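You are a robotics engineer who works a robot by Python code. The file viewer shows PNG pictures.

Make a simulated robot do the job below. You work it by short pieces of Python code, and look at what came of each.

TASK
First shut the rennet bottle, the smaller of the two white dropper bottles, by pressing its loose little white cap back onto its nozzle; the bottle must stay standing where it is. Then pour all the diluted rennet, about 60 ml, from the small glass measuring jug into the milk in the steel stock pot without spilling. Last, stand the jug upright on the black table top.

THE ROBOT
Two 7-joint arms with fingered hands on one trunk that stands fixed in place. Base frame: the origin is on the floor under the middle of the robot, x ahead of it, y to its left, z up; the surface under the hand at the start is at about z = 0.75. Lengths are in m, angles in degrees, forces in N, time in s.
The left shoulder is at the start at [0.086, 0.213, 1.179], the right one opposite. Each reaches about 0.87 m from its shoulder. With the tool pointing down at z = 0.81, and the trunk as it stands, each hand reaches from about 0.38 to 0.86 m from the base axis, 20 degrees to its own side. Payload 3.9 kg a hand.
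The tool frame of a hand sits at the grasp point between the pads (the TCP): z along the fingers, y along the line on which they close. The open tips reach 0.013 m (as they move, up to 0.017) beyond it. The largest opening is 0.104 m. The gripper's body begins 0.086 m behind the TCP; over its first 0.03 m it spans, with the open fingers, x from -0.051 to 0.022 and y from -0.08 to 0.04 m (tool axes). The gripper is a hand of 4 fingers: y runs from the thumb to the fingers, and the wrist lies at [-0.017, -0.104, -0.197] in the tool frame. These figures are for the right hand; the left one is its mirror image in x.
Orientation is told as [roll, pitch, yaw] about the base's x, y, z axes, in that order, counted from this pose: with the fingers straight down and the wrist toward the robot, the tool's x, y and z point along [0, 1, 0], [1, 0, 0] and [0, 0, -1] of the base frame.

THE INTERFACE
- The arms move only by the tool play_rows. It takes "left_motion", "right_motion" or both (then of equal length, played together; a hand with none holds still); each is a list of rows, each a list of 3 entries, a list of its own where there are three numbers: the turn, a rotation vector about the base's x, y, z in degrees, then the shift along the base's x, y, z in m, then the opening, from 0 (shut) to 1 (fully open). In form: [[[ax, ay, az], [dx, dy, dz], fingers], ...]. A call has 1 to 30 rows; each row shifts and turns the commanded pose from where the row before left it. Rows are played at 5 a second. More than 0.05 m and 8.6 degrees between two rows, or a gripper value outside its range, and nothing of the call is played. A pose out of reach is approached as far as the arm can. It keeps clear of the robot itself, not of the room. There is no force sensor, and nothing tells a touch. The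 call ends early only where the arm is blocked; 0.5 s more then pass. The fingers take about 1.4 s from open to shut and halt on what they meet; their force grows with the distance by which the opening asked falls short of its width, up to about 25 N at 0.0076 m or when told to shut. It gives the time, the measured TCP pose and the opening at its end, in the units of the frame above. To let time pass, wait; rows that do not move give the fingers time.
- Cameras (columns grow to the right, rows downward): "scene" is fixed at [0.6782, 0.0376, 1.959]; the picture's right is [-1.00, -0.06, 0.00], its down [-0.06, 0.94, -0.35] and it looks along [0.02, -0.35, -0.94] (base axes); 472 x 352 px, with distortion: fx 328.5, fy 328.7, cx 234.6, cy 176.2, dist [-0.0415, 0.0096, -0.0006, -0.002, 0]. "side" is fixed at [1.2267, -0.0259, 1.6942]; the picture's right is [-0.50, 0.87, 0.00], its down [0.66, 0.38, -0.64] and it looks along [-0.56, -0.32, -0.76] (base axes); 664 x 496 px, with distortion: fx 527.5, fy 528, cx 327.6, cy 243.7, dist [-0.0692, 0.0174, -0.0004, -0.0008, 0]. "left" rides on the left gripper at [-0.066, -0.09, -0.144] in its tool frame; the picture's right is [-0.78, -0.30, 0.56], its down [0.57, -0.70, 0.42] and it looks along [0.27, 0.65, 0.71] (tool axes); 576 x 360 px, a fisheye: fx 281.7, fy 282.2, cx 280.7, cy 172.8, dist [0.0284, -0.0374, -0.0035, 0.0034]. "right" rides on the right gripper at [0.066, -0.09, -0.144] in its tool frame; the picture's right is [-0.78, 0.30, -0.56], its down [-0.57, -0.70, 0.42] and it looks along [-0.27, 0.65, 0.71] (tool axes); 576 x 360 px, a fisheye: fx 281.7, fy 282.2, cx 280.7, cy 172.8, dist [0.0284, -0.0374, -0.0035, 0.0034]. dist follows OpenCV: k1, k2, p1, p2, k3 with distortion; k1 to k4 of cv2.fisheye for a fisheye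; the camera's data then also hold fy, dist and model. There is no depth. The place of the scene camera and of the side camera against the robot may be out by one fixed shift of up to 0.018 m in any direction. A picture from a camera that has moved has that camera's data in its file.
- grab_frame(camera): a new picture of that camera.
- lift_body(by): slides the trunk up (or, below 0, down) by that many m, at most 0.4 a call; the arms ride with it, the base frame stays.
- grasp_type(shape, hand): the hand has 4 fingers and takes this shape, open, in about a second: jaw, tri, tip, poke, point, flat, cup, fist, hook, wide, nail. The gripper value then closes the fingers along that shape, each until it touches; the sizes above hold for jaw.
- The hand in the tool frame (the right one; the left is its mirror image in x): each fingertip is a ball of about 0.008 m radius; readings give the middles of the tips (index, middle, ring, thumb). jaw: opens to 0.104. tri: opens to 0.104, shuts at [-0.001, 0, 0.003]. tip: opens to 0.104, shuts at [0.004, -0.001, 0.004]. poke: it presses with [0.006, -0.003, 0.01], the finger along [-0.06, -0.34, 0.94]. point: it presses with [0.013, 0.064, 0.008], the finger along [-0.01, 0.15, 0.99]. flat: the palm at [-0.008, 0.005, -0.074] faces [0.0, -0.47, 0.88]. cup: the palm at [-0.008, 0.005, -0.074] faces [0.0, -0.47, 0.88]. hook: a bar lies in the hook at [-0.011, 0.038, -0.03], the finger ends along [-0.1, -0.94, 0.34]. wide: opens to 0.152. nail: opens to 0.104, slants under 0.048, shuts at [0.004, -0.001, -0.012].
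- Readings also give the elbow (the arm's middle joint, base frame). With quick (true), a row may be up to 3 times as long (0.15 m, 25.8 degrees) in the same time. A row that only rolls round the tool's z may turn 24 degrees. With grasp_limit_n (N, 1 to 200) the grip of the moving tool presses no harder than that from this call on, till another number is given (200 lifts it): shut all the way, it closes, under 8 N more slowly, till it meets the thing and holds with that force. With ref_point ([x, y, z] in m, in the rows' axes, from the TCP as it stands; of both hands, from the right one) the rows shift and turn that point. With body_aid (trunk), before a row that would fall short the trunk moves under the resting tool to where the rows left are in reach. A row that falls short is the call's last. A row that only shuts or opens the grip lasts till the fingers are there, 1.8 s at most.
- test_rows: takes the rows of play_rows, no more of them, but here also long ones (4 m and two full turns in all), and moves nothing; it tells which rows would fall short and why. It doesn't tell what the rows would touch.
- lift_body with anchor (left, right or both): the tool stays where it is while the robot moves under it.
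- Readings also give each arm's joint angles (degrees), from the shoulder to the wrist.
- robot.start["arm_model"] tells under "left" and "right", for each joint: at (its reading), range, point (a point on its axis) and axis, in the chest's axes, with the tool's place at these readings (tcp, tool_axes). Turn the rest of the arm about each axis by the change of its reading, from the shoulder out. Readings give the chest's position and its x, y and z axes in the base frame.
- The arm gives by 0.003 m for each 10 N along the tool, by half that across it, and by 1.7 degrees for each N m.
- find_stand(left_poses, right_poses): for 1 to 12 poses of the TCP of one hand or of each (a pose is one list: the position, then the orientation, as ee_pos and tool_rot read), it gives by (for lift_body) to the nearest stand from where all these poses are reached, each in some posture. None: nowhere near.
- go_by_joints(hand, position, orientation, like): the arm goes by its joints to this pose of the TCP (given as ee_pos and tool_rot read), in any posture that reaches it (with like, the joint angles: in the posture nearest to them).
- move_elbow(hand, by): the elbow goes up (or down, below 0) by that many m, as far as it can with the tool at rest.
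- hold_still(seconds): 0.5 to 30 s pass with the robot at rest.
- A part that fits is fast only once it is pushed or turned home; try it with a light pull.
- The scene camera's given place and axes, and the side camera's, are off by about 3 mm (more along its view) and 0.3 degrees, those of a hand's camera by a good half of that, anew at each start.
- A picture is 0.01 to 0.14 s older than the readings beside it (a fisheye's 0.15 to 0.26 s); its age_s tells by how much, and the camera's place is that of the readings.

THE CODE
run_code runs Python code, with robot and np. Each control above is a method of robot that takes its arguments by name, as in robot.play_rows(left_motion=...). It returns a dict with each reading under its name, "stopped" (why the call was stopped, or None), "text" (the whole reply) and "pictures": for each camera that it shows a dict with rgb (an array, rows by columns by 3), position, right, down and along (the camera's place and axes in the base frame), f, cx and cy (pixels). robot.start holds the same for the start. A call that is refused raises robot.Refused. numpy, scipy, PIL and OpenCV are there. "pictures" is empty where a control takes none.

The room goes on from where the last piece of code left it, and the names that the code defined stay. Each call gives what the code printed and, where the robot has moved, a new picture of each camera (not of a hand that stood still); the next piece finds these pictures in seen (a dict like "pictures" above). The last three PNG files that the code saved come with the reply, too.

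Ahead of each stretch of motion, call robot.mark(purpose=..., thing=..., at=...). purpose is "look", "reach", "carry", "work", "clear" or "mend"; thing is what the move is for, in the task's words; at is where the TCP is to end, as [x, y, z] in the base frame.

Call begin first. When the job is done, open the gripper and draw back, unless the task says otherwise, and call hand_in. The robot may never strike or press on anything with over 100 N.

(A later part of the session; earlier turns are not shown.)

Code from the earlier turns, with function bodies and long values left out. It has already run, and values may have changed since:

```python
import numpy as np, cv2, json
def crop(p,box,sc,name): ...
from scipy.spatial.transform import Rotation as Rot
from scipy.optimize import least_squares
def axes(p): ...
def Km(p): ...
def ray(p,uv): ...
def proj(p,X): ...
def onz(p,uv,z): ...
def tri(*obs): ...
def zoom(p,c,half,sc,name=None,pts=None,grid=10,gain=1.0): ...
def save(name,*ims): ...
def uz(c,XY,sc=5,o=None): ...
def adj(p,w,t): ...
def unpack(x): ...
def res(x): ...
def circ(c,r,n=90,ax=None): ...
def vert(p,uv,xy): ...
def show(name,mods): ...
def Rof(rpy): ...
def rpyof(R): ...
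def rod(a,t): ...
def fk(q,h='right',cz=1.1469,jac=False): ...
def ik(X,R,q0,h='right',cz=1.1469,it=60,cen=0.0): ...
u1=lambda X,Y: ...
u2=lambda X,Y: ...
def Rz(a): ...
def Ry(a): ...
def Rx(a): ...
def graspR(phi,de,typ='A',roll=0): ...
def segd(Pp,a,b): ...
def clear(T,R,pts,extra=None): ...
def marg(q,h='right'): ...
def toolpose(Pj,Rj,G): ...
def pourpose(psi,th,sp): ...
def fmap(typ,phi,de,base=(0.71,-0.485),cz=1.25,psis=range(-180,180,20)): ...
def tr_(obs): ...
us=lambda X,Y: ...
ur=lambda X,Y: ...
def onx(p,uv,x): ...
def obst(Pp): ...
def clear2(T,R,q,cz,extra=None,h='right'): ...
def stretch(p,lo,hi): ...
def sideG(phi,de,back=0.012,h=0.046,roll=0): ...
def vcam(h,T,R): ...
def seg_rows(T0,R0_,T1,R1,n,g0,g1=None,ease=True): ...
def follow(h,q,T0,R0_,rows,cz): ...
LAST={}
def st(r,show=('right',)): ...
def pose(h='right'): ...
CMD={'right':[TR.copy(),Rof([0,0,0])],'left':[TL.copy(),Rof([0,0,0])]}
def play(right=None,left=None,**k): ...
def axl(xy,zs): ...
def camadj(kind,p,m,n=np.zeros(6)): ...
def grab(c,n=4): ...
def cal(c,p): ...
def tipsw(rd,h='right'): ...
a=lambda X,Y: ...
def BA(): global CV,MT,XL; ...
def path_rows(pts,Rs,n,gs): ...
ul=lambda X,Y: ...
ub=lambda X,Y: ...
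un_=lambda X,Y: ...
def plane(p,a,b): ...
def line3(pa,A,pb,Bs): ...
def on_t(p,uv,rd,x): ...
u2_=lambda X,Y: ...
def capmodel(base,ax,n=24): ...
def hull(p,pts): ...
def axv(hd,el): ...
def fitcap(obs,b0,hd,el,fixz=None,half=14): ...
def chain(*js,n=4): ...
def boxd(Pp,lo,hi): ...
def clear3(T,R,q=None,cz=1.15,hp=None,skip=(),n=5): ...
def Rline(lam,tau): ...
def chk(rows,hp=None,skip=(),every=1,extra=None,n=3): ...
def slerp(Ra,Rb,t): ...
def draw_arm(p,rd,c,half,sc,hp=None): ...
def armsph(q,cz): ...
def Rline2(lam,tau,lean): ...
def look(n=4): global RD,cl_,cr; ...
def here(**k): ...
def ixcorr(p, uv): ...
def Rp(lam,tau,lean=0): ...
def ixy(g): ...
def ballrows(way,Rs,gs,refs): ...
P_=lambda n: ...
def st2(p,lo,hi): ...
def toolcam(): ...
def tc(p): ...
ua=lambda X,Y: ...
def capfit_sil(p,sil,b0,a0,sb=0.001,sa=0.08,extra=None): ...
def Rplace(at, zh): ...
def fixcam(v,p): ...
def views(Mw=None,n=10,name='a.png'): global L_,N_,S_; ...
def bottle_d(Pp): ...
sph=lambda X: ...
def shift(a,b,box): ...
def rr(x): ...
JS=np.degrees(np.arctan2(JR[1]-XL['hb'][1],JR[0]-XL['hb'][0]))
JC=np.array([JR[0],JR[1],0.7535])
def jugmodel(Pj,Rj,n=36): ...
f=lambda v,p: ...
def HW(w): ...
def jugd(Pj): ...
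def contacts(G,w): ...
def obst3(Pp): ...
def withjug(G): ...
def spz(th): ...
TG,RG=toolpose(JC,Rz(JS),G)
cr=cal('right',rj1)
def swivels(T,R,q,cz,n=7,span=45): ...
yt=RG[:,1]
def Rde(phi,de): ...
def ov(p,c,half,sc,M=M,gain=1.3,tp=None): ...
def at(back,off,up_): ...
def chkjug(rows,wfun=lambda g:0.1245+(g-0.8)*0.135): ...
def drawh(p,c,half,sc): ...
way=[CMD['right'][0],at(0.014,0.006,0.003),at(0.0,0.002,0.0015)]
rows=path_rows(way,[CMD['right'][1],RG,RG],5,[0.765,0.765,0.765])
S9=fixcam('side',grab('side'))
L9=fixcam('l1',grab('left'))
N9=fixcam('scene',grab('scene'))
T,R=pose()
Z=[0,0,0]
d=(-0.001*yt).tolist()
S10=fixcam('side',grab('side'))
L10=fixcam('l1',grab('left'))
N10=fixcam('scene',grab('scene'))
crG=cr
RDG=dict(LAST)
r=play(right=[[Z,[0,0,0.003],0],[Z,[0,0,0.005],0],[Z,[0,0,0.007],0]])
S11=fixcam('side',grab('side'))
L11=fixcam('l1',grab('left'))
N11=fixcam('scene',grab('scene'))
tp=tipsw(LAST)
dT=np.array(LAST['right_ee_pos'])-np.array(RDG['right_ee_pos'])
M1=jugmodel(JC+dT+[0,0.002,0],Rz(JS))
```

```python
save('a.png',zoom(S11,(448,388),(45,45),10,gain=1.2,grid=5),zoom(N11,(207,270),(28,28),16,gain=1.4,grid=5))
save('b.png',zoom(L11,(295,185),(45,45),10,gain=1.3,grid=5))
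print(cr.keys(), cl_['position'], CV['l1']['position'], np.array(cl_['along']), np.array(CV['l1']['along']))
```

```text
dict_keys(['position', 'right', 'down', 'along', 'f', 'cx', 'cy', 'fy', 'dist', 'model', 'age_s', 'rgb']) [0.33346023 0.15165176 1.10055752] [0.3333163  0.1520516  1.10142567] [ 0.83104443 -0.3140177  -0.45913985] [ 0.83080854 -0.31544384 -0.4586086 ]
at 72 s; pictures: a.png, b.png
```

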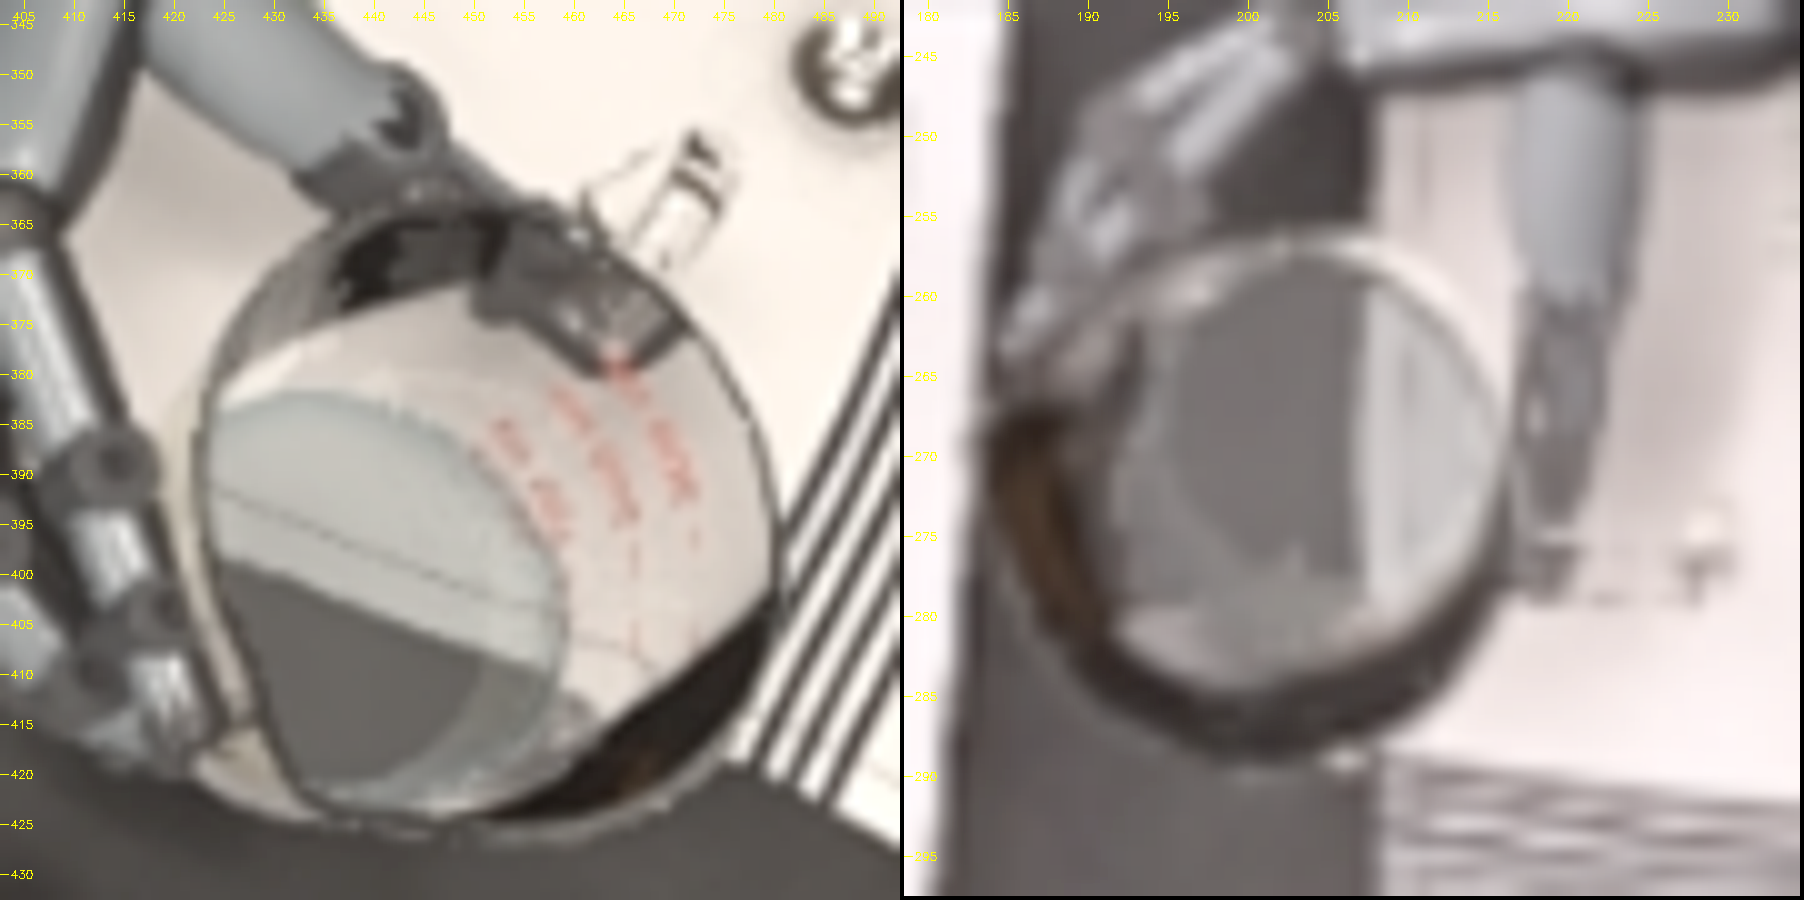

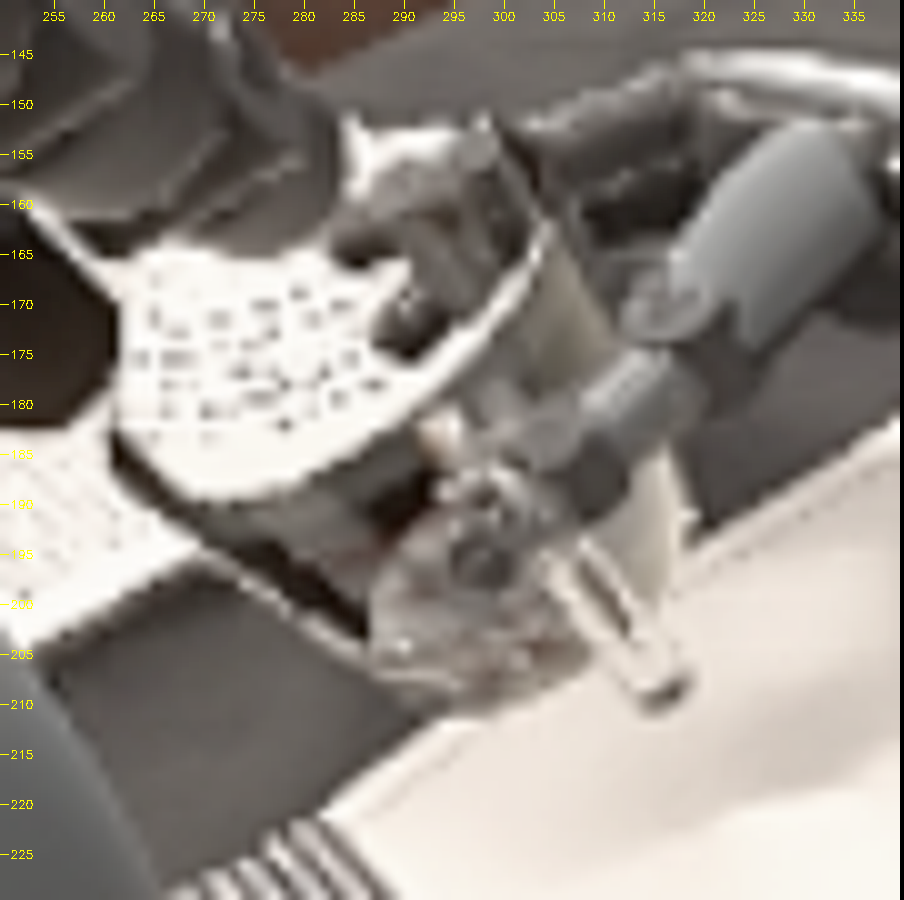

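```python
def polyd(U,Pp,closed=True):
    A=Pp;B_=np.roll(Pp,-1,0)
    if not closed: A=A[:-1];B_=B_[:-1]
    d=B_-A;t=np.clip(((U[:,None]-A)*d).sum(2)/((d*d).sum(1)+1e-12),0,1)
    return np.linalg.norm(U[:,None]-(A+t[...,None]*d),axis=2).min(1)
def fitjug(obs,P0,R0j,pri=0.0):
    def un(x): return P0+x[:3],Rot.from_rotvec(x[3:]).as_matrix()@R0j
    def f(x):
        m=jugmodel(*un(x),n=72);o=[]
        for p,k,U,w in obs:
            U=np.array(U,float).reshape(-1,2)
            if k==3: o.append(w*(proj(p,m[3])[0]-U[0]))
            elif k==4: o.append(w*(proj(p,m[2][-1:])[0]-U[0]))
            else: o.append(w*polyd(U,proj(p,m[k]),k<2))
        return np.concatenate(o+[pri*x[3:]])
    s=least_squares(f,np.zeros(6),x_scale=[.01]*3+[.1]*3,loss='soft_l1',f_scale=0.7)
    return (*un(s.x),np.sqrt(np.mean(s.fun**2)))
obs=[(S11,0,[(423,385),(426,374),(432,366),(442,362.3),(452,362.5),(468,370),(476,380),(480,392),(480.5,403),(476,416),(468,423),(458,426.5)],1),
(S11,3,(432.5,423),0.5),(N11,0,[(203,255.9),(210,258),(214.5,264),(216,272),(215,280),(210,286.5),(201,289),(192,286)],1),
(L11,0,[(261,183),(265,187.5),(271,189.5),(280,188),(290,182),(298,173),(303.5,163)],1),
(cr,0,[(188,272),(194,279),(200,276),(215,262),(230,245),(245,220),(258,197),(268,170)],0.4),
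(cr,1,[(290,307),(310,310),(330,305),(350,287),(360,268)],0.4),(L11,4,(315.5,207.5),0.7),(N11,2,[(222,277),(228,276.7)],0.7),(S11,2,[(469,366),(472,360)],0.7)]
T,R=pose()
Rg0=Rot.from_rotvec(-np.radians(15)*yt).as_matrix()@Rz(JS)
Pj1,Rj1,e=fitjug(obs,JC+[0,0,0.015],Rg0)
print(Pj1.round(4),Rj1.round(3),e,'tilt',np.degrees(np.arccos(Rj1[2,2])),'dir',np.degrees(np.arctan2(Rj1[1,2],Rj1[0,2])))
M2=jugmodel(Pj1,Rj1);print('lowest',M2[1][:,2].min()-0.002,'axis in tool',R.T@Rj1[:,2],'base in tool',R.T@(Pj1-T))
G1=(Rj1.T@(T-Pj1),Rj1.T@R);print(G1[0].round(4));print(contacts(G1,0.0948))
for t_,nm in zip(tipsw(LAST),'imrt'):
    pj=Rj1.T@(t_-Pj1);print(nm,pj.round(4),round(np.hypot(*pj[:2]),4),np.degrees(np.arctan2(pj[1],pj[0])).round(),jugd(pj[None])[0]-0.008)
save('b.png',ov(L11,(295,180),(45,45),6,M=M2),ov(S11,(445,388),(48,45),6,M=M2),ov(N11,(208,268),(30,30),9,M=M2))
save('a.png',ov(cr,(275,235),(110,120),4,M=M2))
```

```text
[ 0.794  -0.0535  0.7626] [[ 0.986  0.139  0.094]
 [-0.159  0.954  0.256]
 [-0.054 -0.267  0.962]] 10.547872306962379 tilt 15.837041702748737 dir 69.80522693226587
lowest 0.7522712516260144 axis in tool [ 0.99988907 -0.00310861  0.01456626] base in tool [-0.0520696  -0.00306857  0.00935682]
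[ 0.001  -0.0106  0.0519]
index:0mm@11,11deg h64 | middle:5mm@12,6deg h41 | ring:10mm@12,9deg h17 | thumb:-4mm@10,20deg h52 handle 7 | palm:32mm@0,77deg h56
i [ 0.0569 -0.0199  0.0639] 0.0603 -19.0 [0.00240067]
m [ 0.0542 -0.0185  0.0403] 0.0572 -19.0 [0.00393263]
r [ 0.0502 -0.0215  0.0175] 0.0546 -23.0 [0.00568898]
t [-0.0543  0.0035  0.0518] 0.0544 176.0 [-0.00106136]
at 72 s; pictures: b.png, a.png
```

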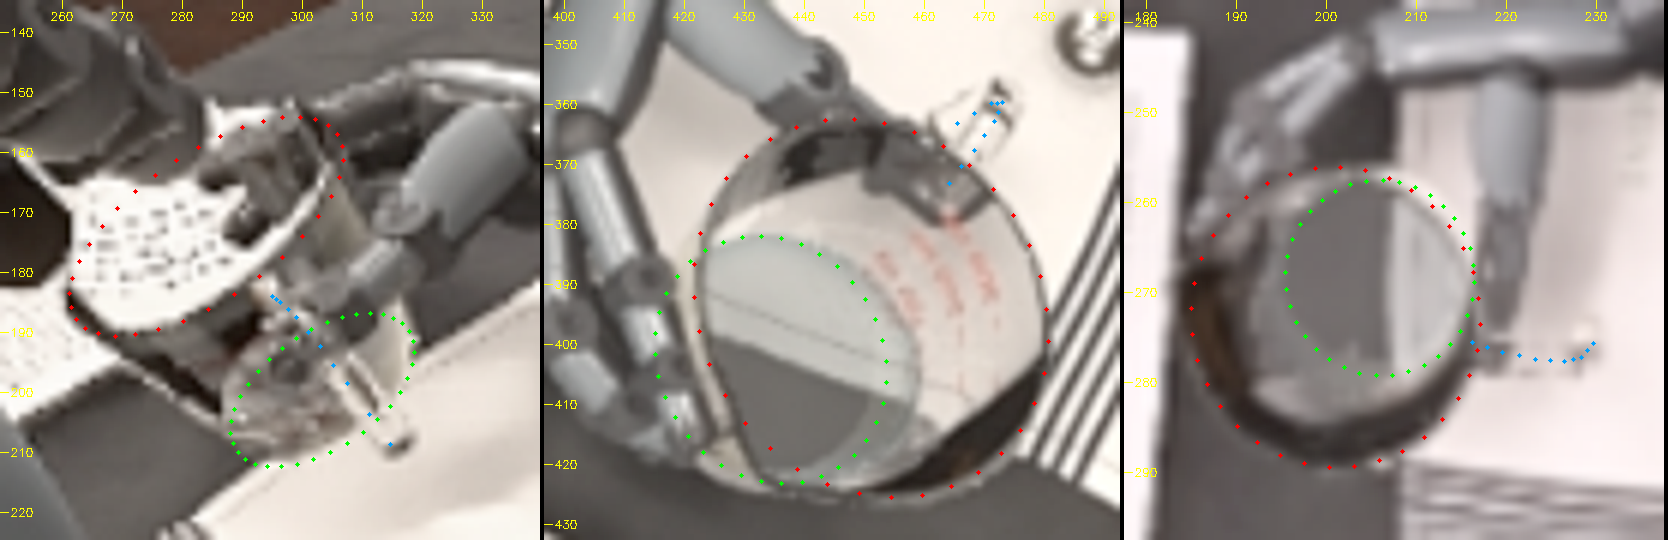

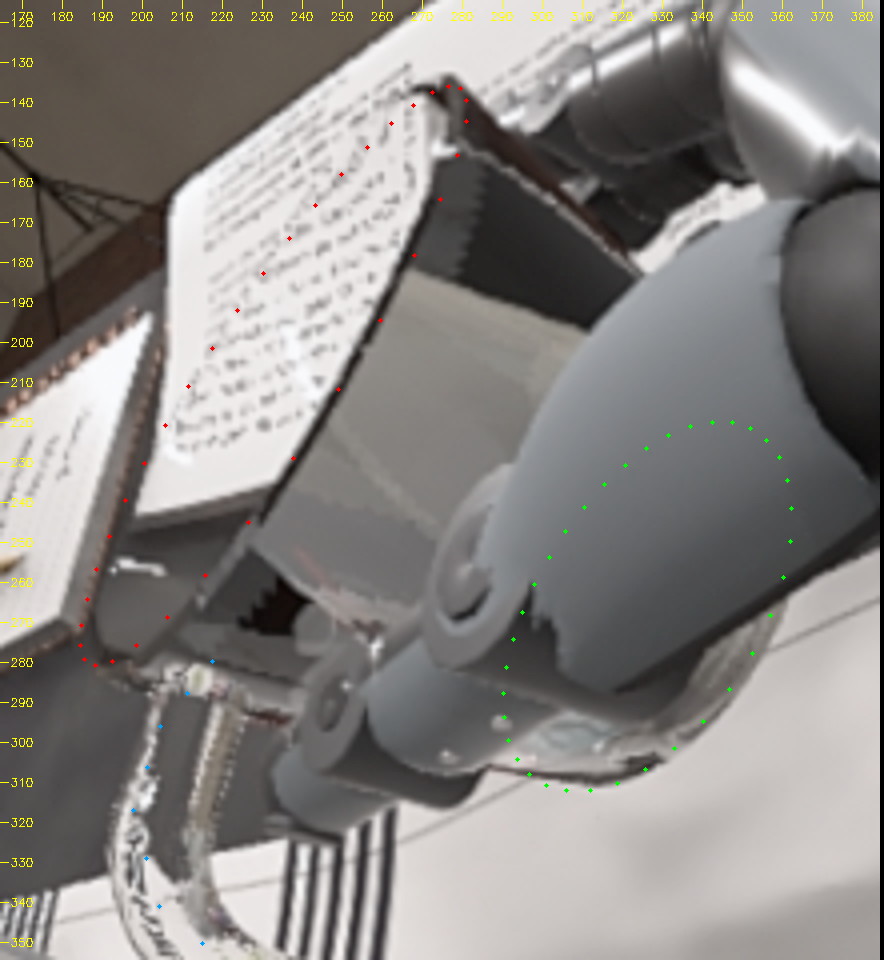

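```python
m=jugmodel(Pj1,Rj1,72)
for p,k,U,w in obs:
    U=np.array(U,float).reshape(-1,2)
    if k==3: print(k,proj(p,m[3]),U)
    elif k==4: print(k,proj(p,m[2][-1:]),U)
    else: print(k,polyd(U,proj(p,m[k]),k<2).round(1))
save('a.png',zoom(cr,(300,270),(80,60),8,gain=1.0),)
save('b.png',zoom(L11,(300,195),(30,25),14,gain=1.0,grid=5),zoom(L10,(300,195),(30,25),14,gain=1.0,grid=5))
```

```text
0 [1.2 0.2 1.  0.5 0.3 0.5 0.3 0.  0.3 1.1 1.  1.3]
3 [430.66039716 421.89698574] [[432.5 423. ]]
0 [0.3 0.9 0.1 1.1 0.5 0.2 0.4 0.3]
0 [0.2 2.1 0.9 0.1 0.5 2.1 2.8]
0 [3.2 0.1 1.  1.7 2.8 0.8 0.1 3.9]
1 [4.7 2.3 0.8 2.7 2.6]
4 [314.57419043 208.62659484] [[315.5 207.5]]
2 [0.2 0.6]
2 [0.3 0.3]
at 72 s; pictures: a.png, b.png
```

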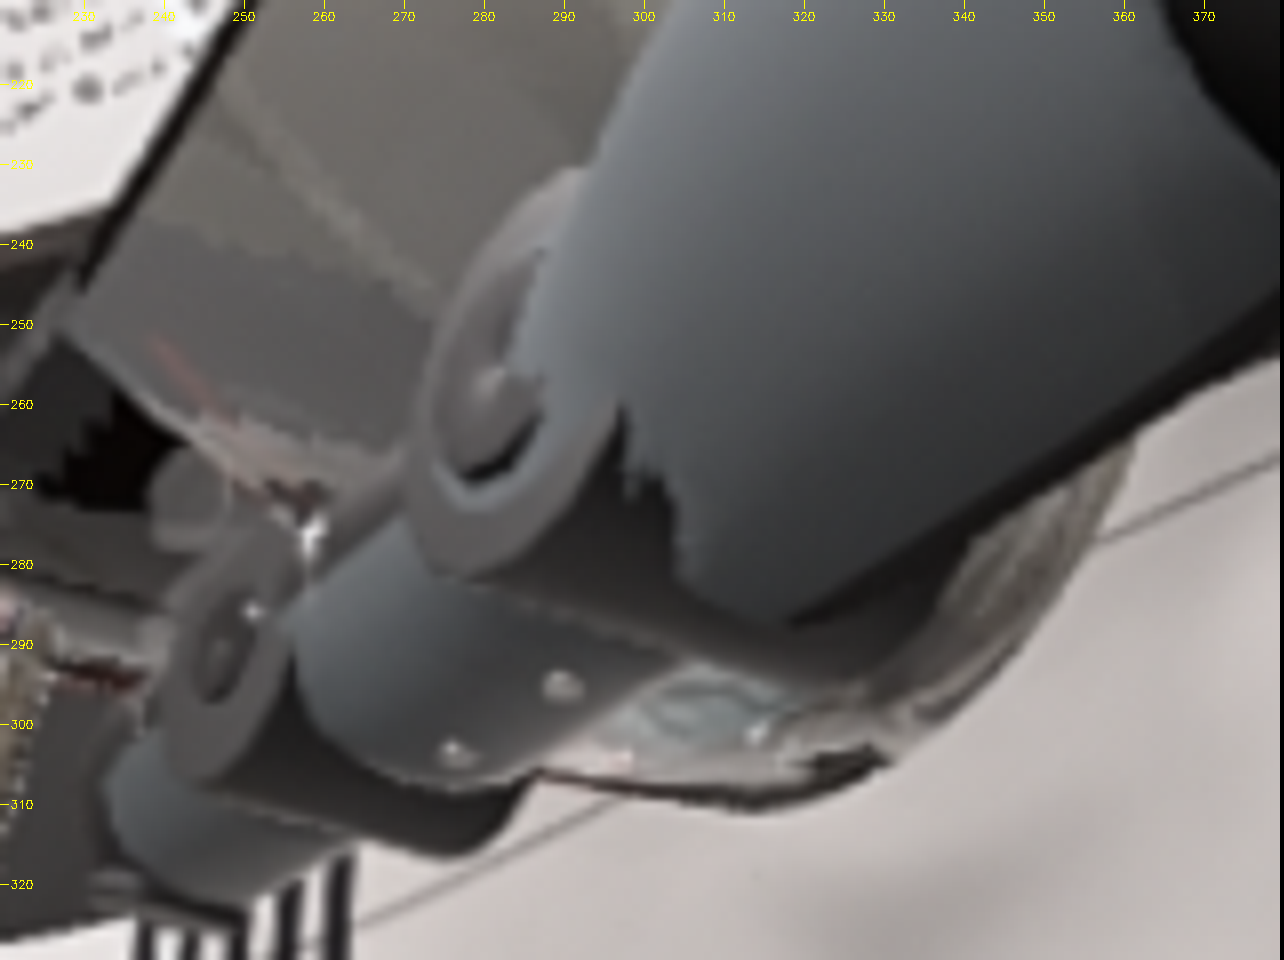

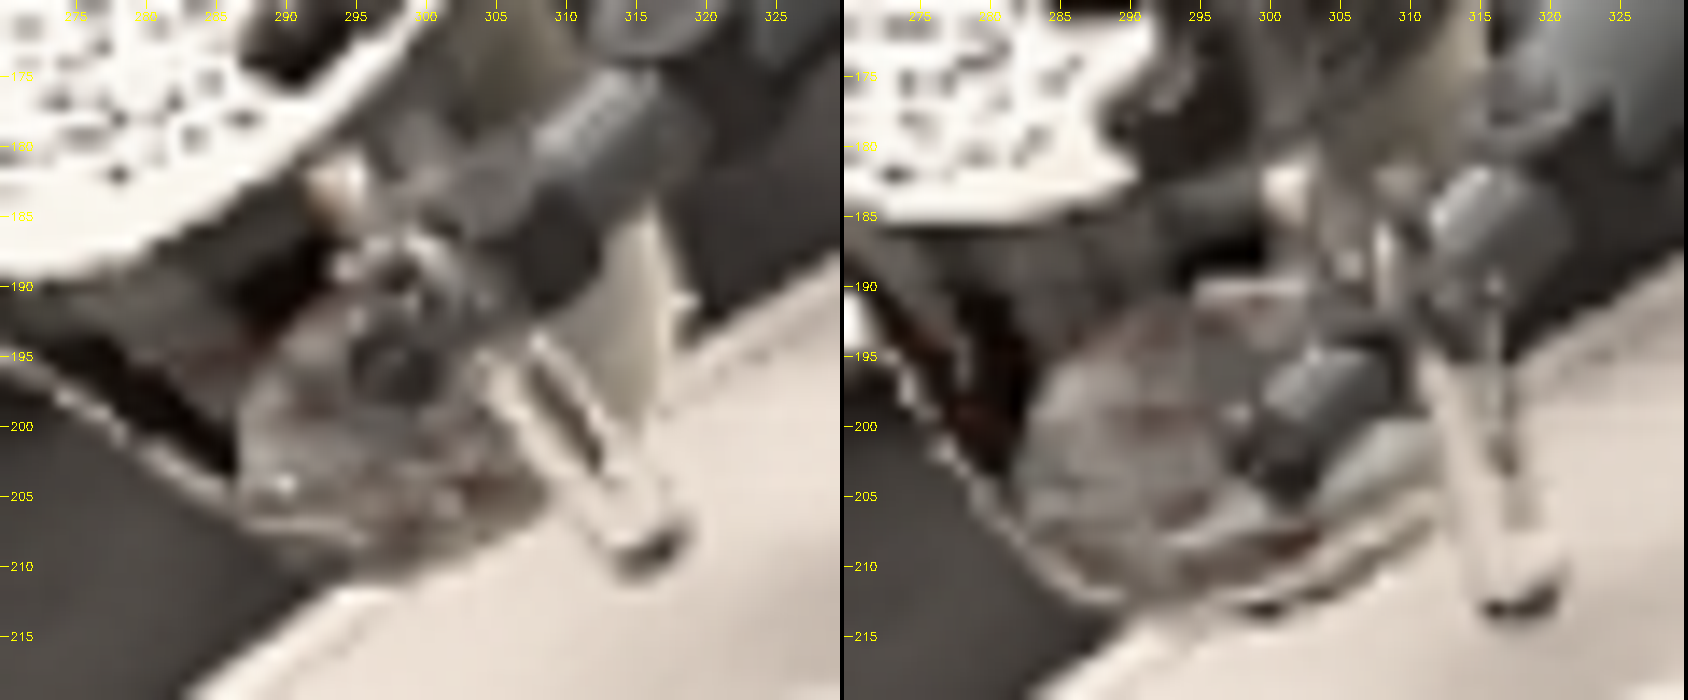

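```python
def fitjug(obs,P0,R0j,pri=0.0,ret=False):
    def un(x): return P0+x[:3],Rot.from_rotvec(x[3:]).as_matrix()@R0j
    def f(x):
        m=jugmodel(*un(x),n=72);o=[]
        for p,k,U,w in obs:
            U=np.array(U,float).reshape(-1,2)
            if k==3: o.append(w*(proj(p,m[3])-U[0]))
            elif k==4: o.append(w*(proj(p,m[2][-1:])-U[0]))
            else: o.append(w*polyd(U,proj(p,m[k]),k<2))
        return np.concatenate(o+[pri*x[3:]])
    s=least_squares(f,np.zeros(6),x_scale=[.01]*3+[.1]*3,loss='soft_l1',f_scale=0.7)
    return (*un(s.x),np.sqrt(np.mean(s.fun**2)))
obs[5]=(cr,1,[(318,310),(330,305),(340,298),(350,287),(360,268)],0.4)
obs.append((L11,1,[(291,209.5),(297,211),(303,209.5),(318,192)],0.7))
obs.append((S11,1,[(419,386),(422,419.5),(428,423.5)],0.7))
obs.append((cr,2,[(204,300),(201,315),(201,330),(208,345)],0.3))
Pj1,Rj1,e=fitjug(obs,Pj1,Rj1)
def rep(Pj,Rj):
    T,R=pose();M2=jugmodel(Pj,Rj)
    print(Pj.round(4),'tilt',np.degrees(np.arccos(Rj[2,2])).round(1),'dir',np.degrees(np.arctan2(Rj[1,2],Rj[0,2])).round(),'spout hd',np.degrees(np.arctan2(Rj[1,0],Rj[0,0])).round(1))
    print('lowest',(jugmodel(Pj-0.002*Rj[:,2],Rj)[1][:,2].min()).round(4),'axis in tool',(R.T@Rj[:,2]).round(3),'base in tool',(R.T@(Pj-T)).round(4))
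    for t_,nm in zip(tipsw(LAST),'imrt'):
        pj=Rj.T@(t_-Pj);print(nm,pj.round(4),round(np.hypot(*pj[:2]),4),np.degrees(np.arctan2(pj[1],pj[0])).round(),(jugd(pj[None])[0]-0.008).round(4))
    return (Rj.T@(T-Pj),Rj.T@R)
print(e);G1=rep(Pj1,Rj1);M2=jugmodel(Pj1,Rj1)
save('b.png',ov(L11,(295,180),(45,45),6,M=M2),ov(S11,(445,388),(48,45),6,M=M2),ov(N11,(208,268),(30,30),9,M=M2))
save('a.png',ov(cr,(275,235),(110,120),4,M=M2))
```

```text
0.8365205526084267
[ 0.7942 -0.0548  0.763 ] tilt 16.7 dir 72.0 spout hd -8.4
lowest 0.7522 axis in tool [ 0.999 -0.012  0.029] base in tool [-0.052  -0.0024  0.0081]
i [ 0.0566 -0.0203  0.0632] 0.0601 -20.0 [0.0024]
m [ 0.0538 -0.0184  0.0397] 0.0568 -19.0 [0.0037]
r [ 0.0496 -0.0209  0.0168] 0.0538 -23.0 [0.0051]
t [-0.0544  0.0047  0.0522] 0.0546 175.0 [-0.001]
at 72 s; pictures: b.png, a.png
```

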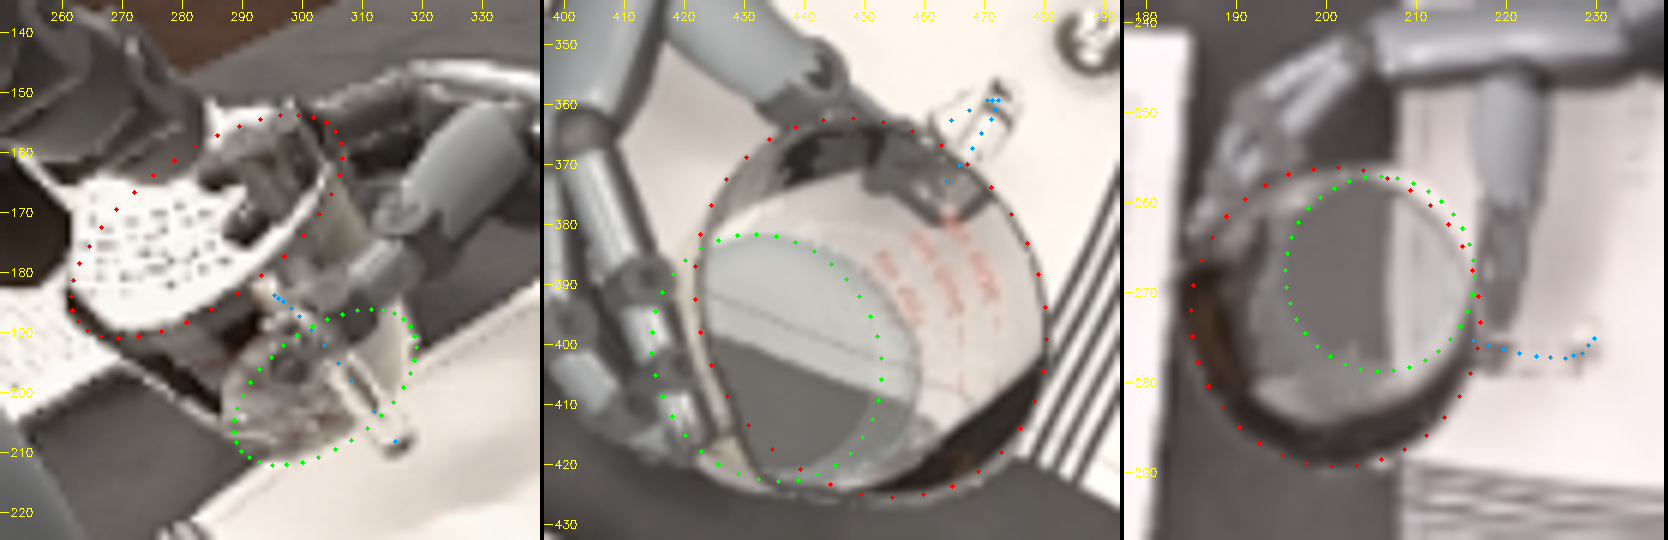

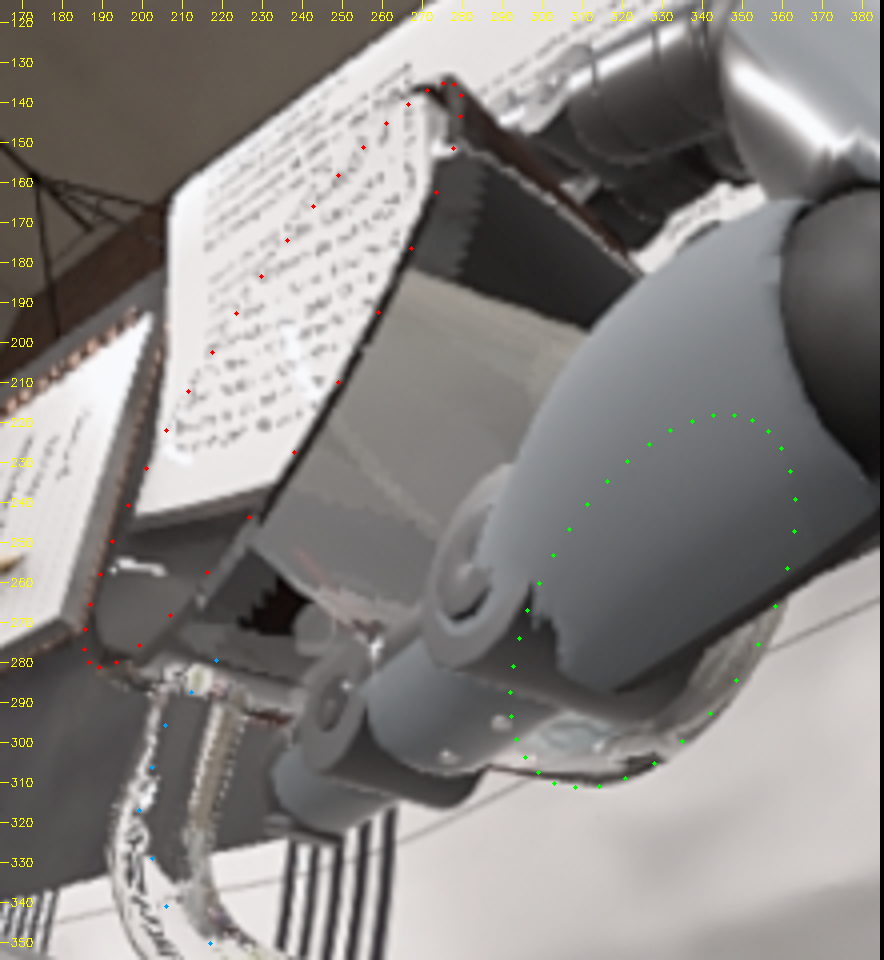

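```python
cr11=cr;RD11=dict(LAST)
robot.mark(purpose='mend',thing='measuring jug',at=pose()[0].round(3).tolist())
r=play(right=[[Z,Z,0],[Z,Z,0]],grasp_limit_n=25)
look();S12=fixcam('side',grab('side'));L12=fixcam('l1',grab('left'))
print(np.array(LAST['right_fingertips'])-np.array(RD11['right_fingertips']))
print(r['text'][-700:])
save('a.png',ov(cr,(275,235),(110,120),4,M=M2),ov(S12,(445,388),(48,45),8,M=M2))
```

```text
stopped: None clock 73.3 chest [0.0015, -0.0009, 1.1485]
right [0.7988, -0.0499, 0.8151] [74.9, -0.1, -21.2] w 0.09 q [44.9, 16.3, -27.1, 47.1, 100.4, -12.8, 12.7] elbow [0.308, -0.2586, 0.9704]
  tips [[0.0116, 0.0551, 0.0034], [-0.011, 0.0508, 0.0045], [-0.0343, 0.0474, 0.0003], [0.0001, -0.0564, 0.0024]]
[[-0.0005 -0.0015  0.0003]
 [ 0.0005 -0.0029  0.0009]
 [ 0.     -0.0031  0.0008]
 [ 0.0004  0.0006  0.0006]]
 0.0006], [-0.0004, -0.0603, 0.0003]]
left_joint angles: [53.4, 102.4, -59.6, 133.6, -113.6, 13.1, -122.3]
left_elbow: [0.1342, 0.5013, 1.2243]
right_ee_pos: [0.7988, -0.0499, 0.8151]
right_tool_rot: [74.9, -0.1, -21.2]
right_width: 0.09
right_shape: wide
right_fingertips: [[0.0116, 0.0551, 0.0034], [-0.011, 0.0508, 0.0045], [-0.0343, 0.0474, 0.0003], [0.0001, -0.0564, 0.0024]]
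right_joint angles: [44.9, 16.3, -27.1, 47.1, 100.4, -12.8, 12.7]
right_elbow: [0.308, -0.2586, 0.9704]
right joints allow a turn about the tool's z of: [0.0, 0.0]
trunk travel left (down, up): [-0.6, 0.34]
chest position: [0.0015, -0.0009, 1.1485]
chest axes: [[1.0, 0.0, -0.0008], [0.0, 1.0, 0.0], [0.0008, 0.0, 1.0]]
at 73 s; pictures: scene, right, side, a.png
```

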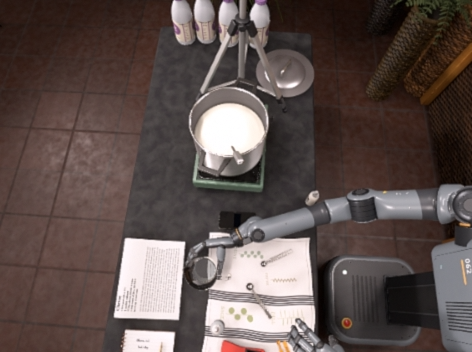

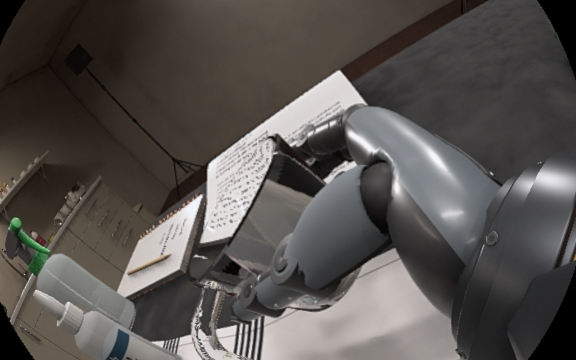

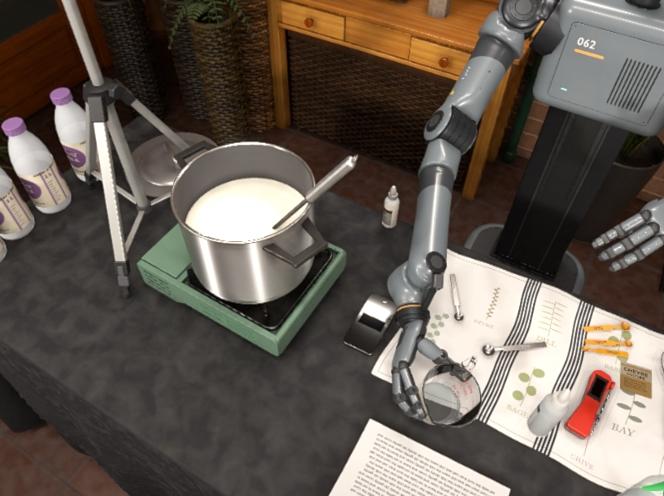

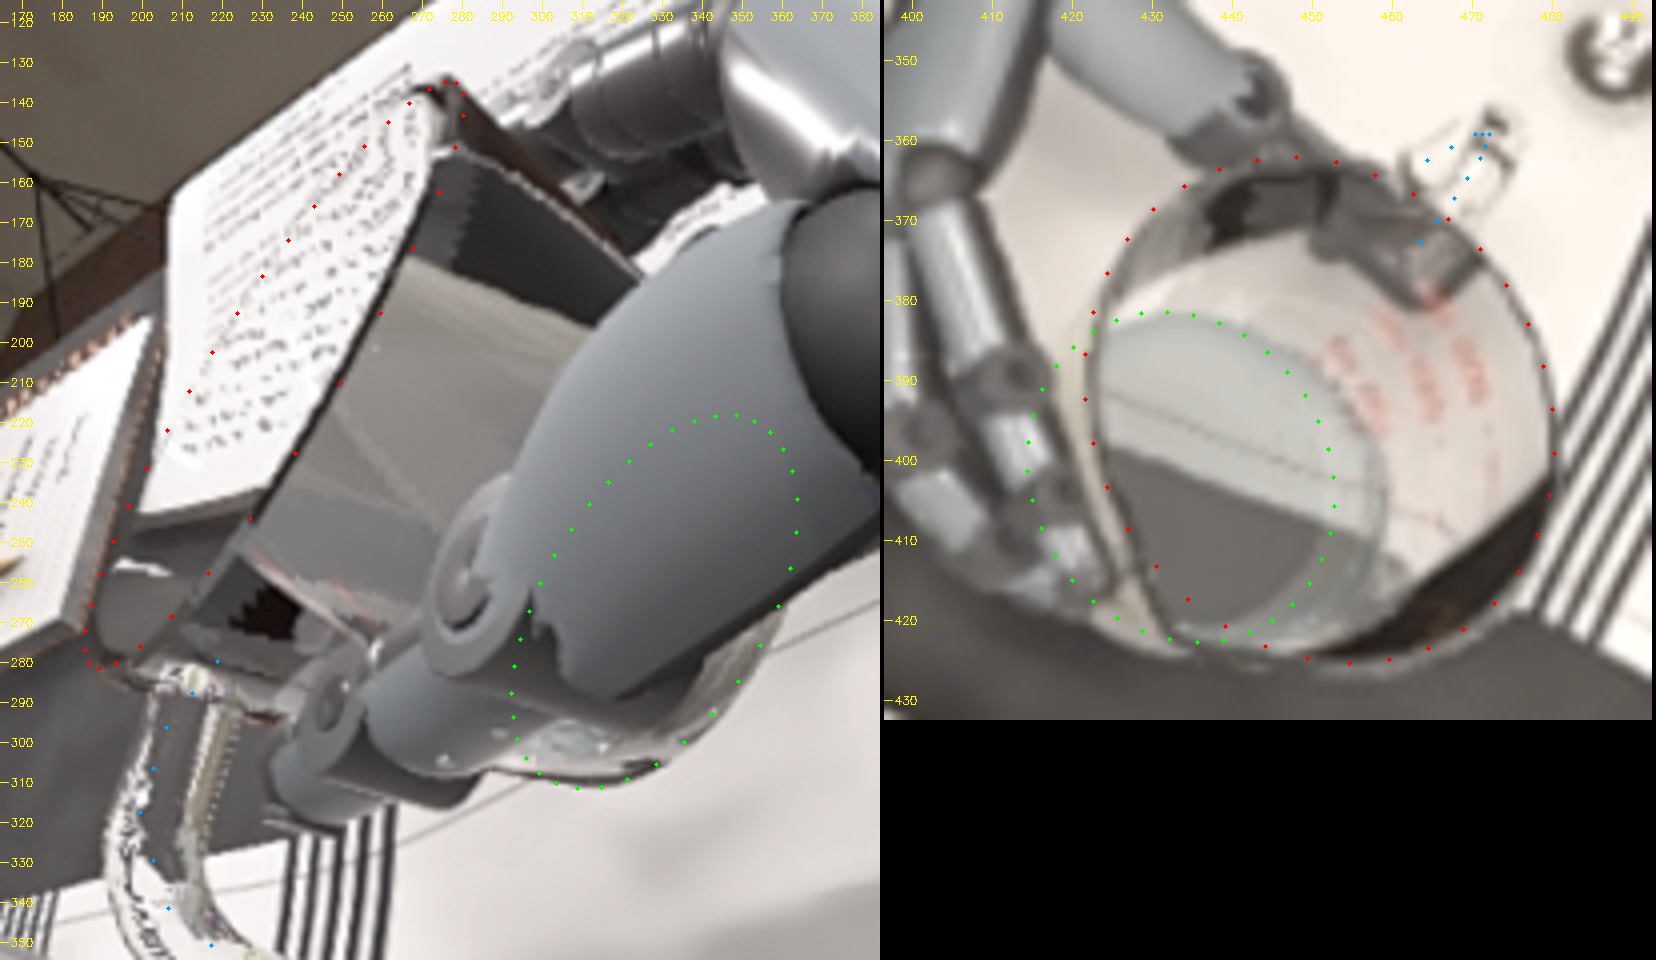

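```python
cr12=cr;RD12=dict(LAST)
robot.mark(purpose='carry',thing='measuring jug',at=[0.68,-0.43,1.12])
r=play(right=[[Z,[0,0,0.003],0],[Z,[0,0,0.005],0]])
look();S13=fixcam('side',grab('side'));L13=fixcam('l1',grab('left'))
print(np.array(LAST['right_fingertips'])-np.array(RD12['right_fingertips']))
def jugnow(G):
    T,R=pose();Rj=R@G[1].T;return T-Rj@G[0],Rj
M3=jugmodel(*jugnow(G1))
save('a.png',zoom(cr12,(275,235),(110,120),4,gain=1.3),ov(cr,(275,235),(110,120),4,M=M3))
save('b.png',ov(L13,(295,180),(45,45),8,M=M3),ov(S13,(445,388),(48,45),8,M=M3))
```

```text
stopped: None clock 74.2 chest [0.0016, -0.0008, 1.1485]
right [0.7993, -0.0487, 0.8223] [74.9, -0.1, -21.2] w 0.0937 q [44.8, 19.3, -33.2, 50.8, 97.4, -9.6, 21.9] elbow [0.3067, -0.2726, 0.972]
  tips [[0.0116, 0.0551, 0.0034], [-0.011, 0.0509, 0.0053], [-0.0343, 0.0474, 0.0003], [-0.001, -0.0547, 0.0028]]
[[ 0.      0.      0.    ]
 [ 0.      0.0001  0.0008]
 [ 0.      0.      0.    ]
 [-0.0011  0.0017  0.0004]]
at 74 s; pictures: scene, right, side, a.png, b.png
```

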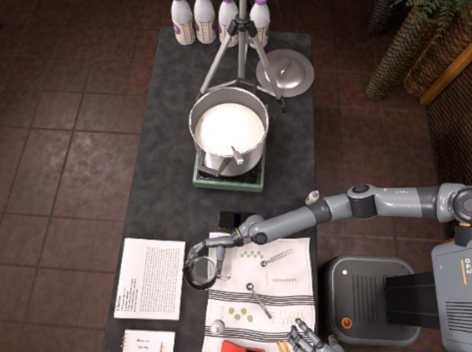

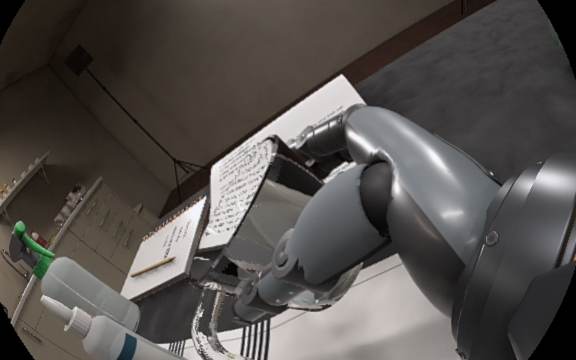

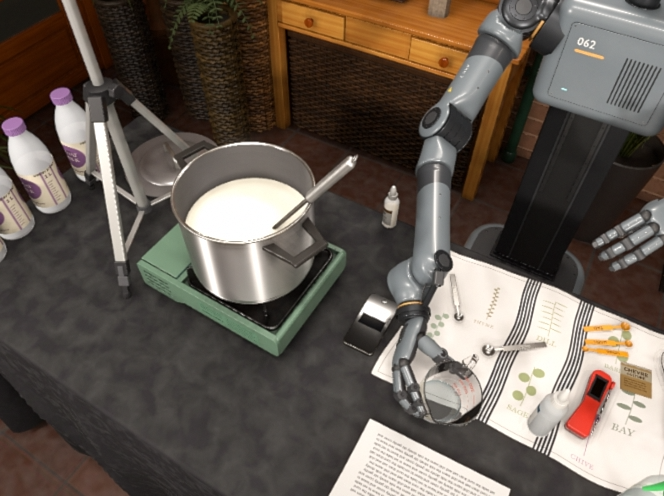

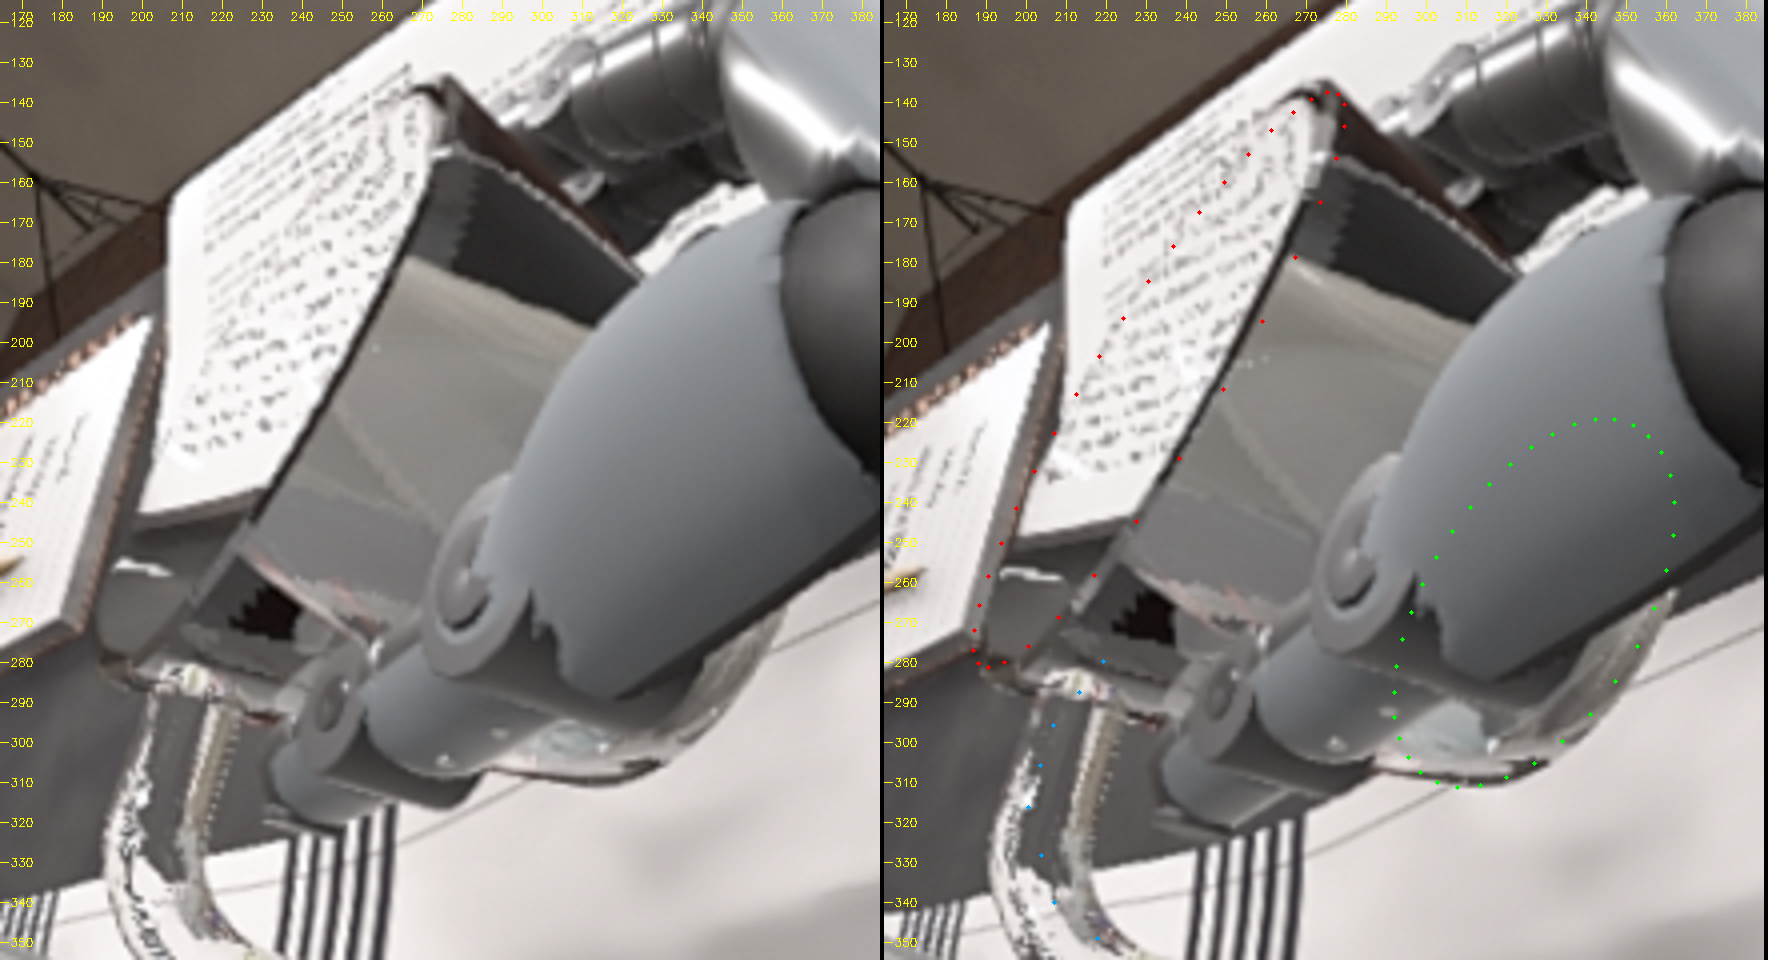

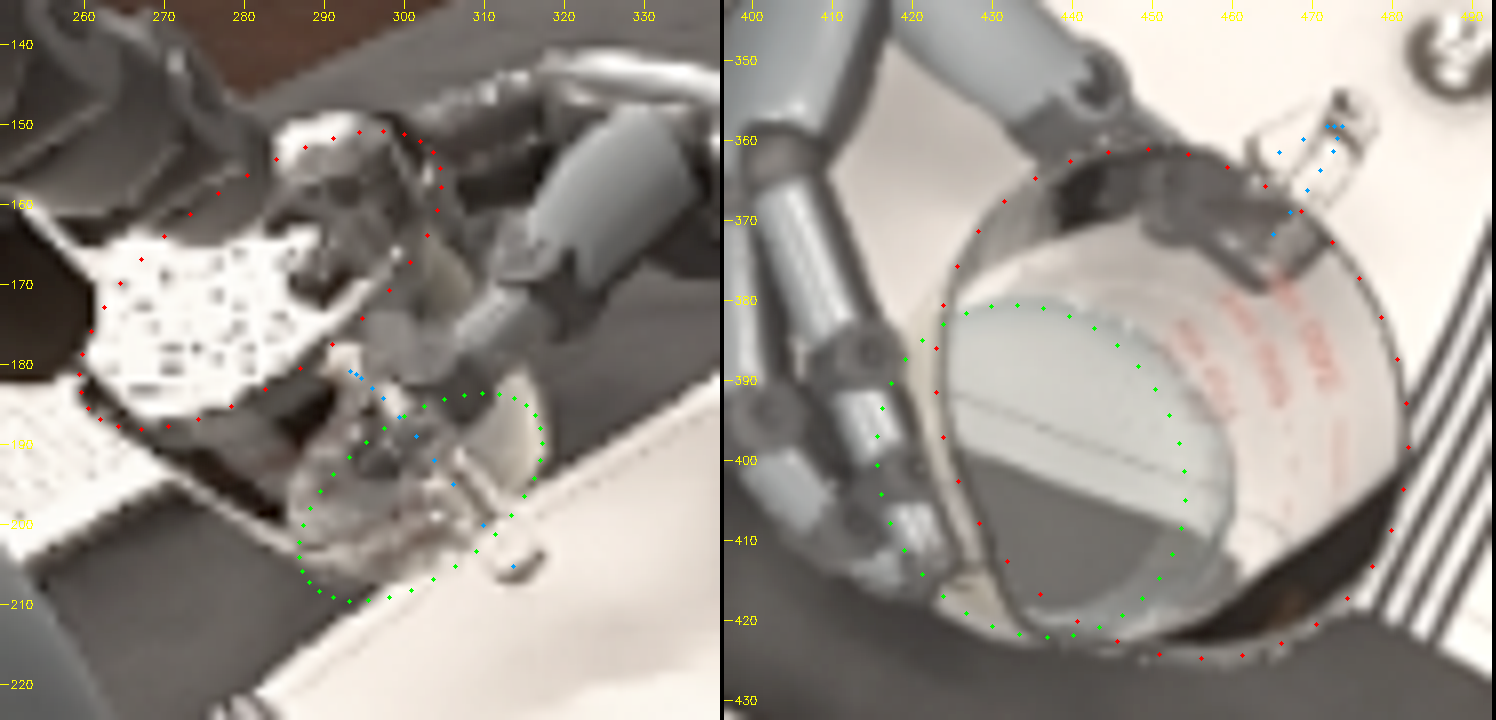

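```python
cr13=cr;RD13=dict(LAST)
r=st(robot.hold_still(seconds=2))
look()
print(np.array(LAST['right_fingertips'])-np.array(RD13['right_fingertips']))
for box in ((190,280,235,350),(235,165,300,230),(262,128,300,165)):
    try: print(box,shift(cr13,cr,box),shift(cr12,cr13,box))
    except Exception as e: print(e)
dif=np.clip(128+3*(cr['rgb'].astype(int)-cr13['rgb']),0,255).astype(np.uint8)
save('a.png',zoom(cr,(275,235),(110,120),4,gain=1.3),zoom({'rgb':dif},(275,235),(110,120),4))
```

```text
stopped: None clock 76.2 chest [0.0016, -0.0009, 1.1485]
right [0.7998, -0.0487, 0.8223] [74.9, -0.1, -21.2] w 0.0914 q [44.9, 19.1, -32.7, 50.5, 97.6, -9.8, 21.1] elbow [0.3042, -0.2688, 0.9759]
  tips [[0.0116, 0.0551, 0.0034], [-0.011, 0.0512, 0.004], [-0.0335, 0.0479, -0.0001], [0.0001, -0.0549, 0.003]]
[[ 0.      0.      0.    ]
 [ 0.      0.0003 -0.0013]
 [ 0.0008  0.0005 -0.0004]
 [ 0.0011 -0.0002  0.0002]]
(190, 280, 235, 350) [-1.1  -0.51] [0.26 1.78]
(235, 165, 300, 230) [0.3  0.23] [-0.74  0.24]
(262, 128, 300, 165) [ 0.78 -0.83] [-1.    1.33]
at 76 s; pictures: scene, side, a.png
```

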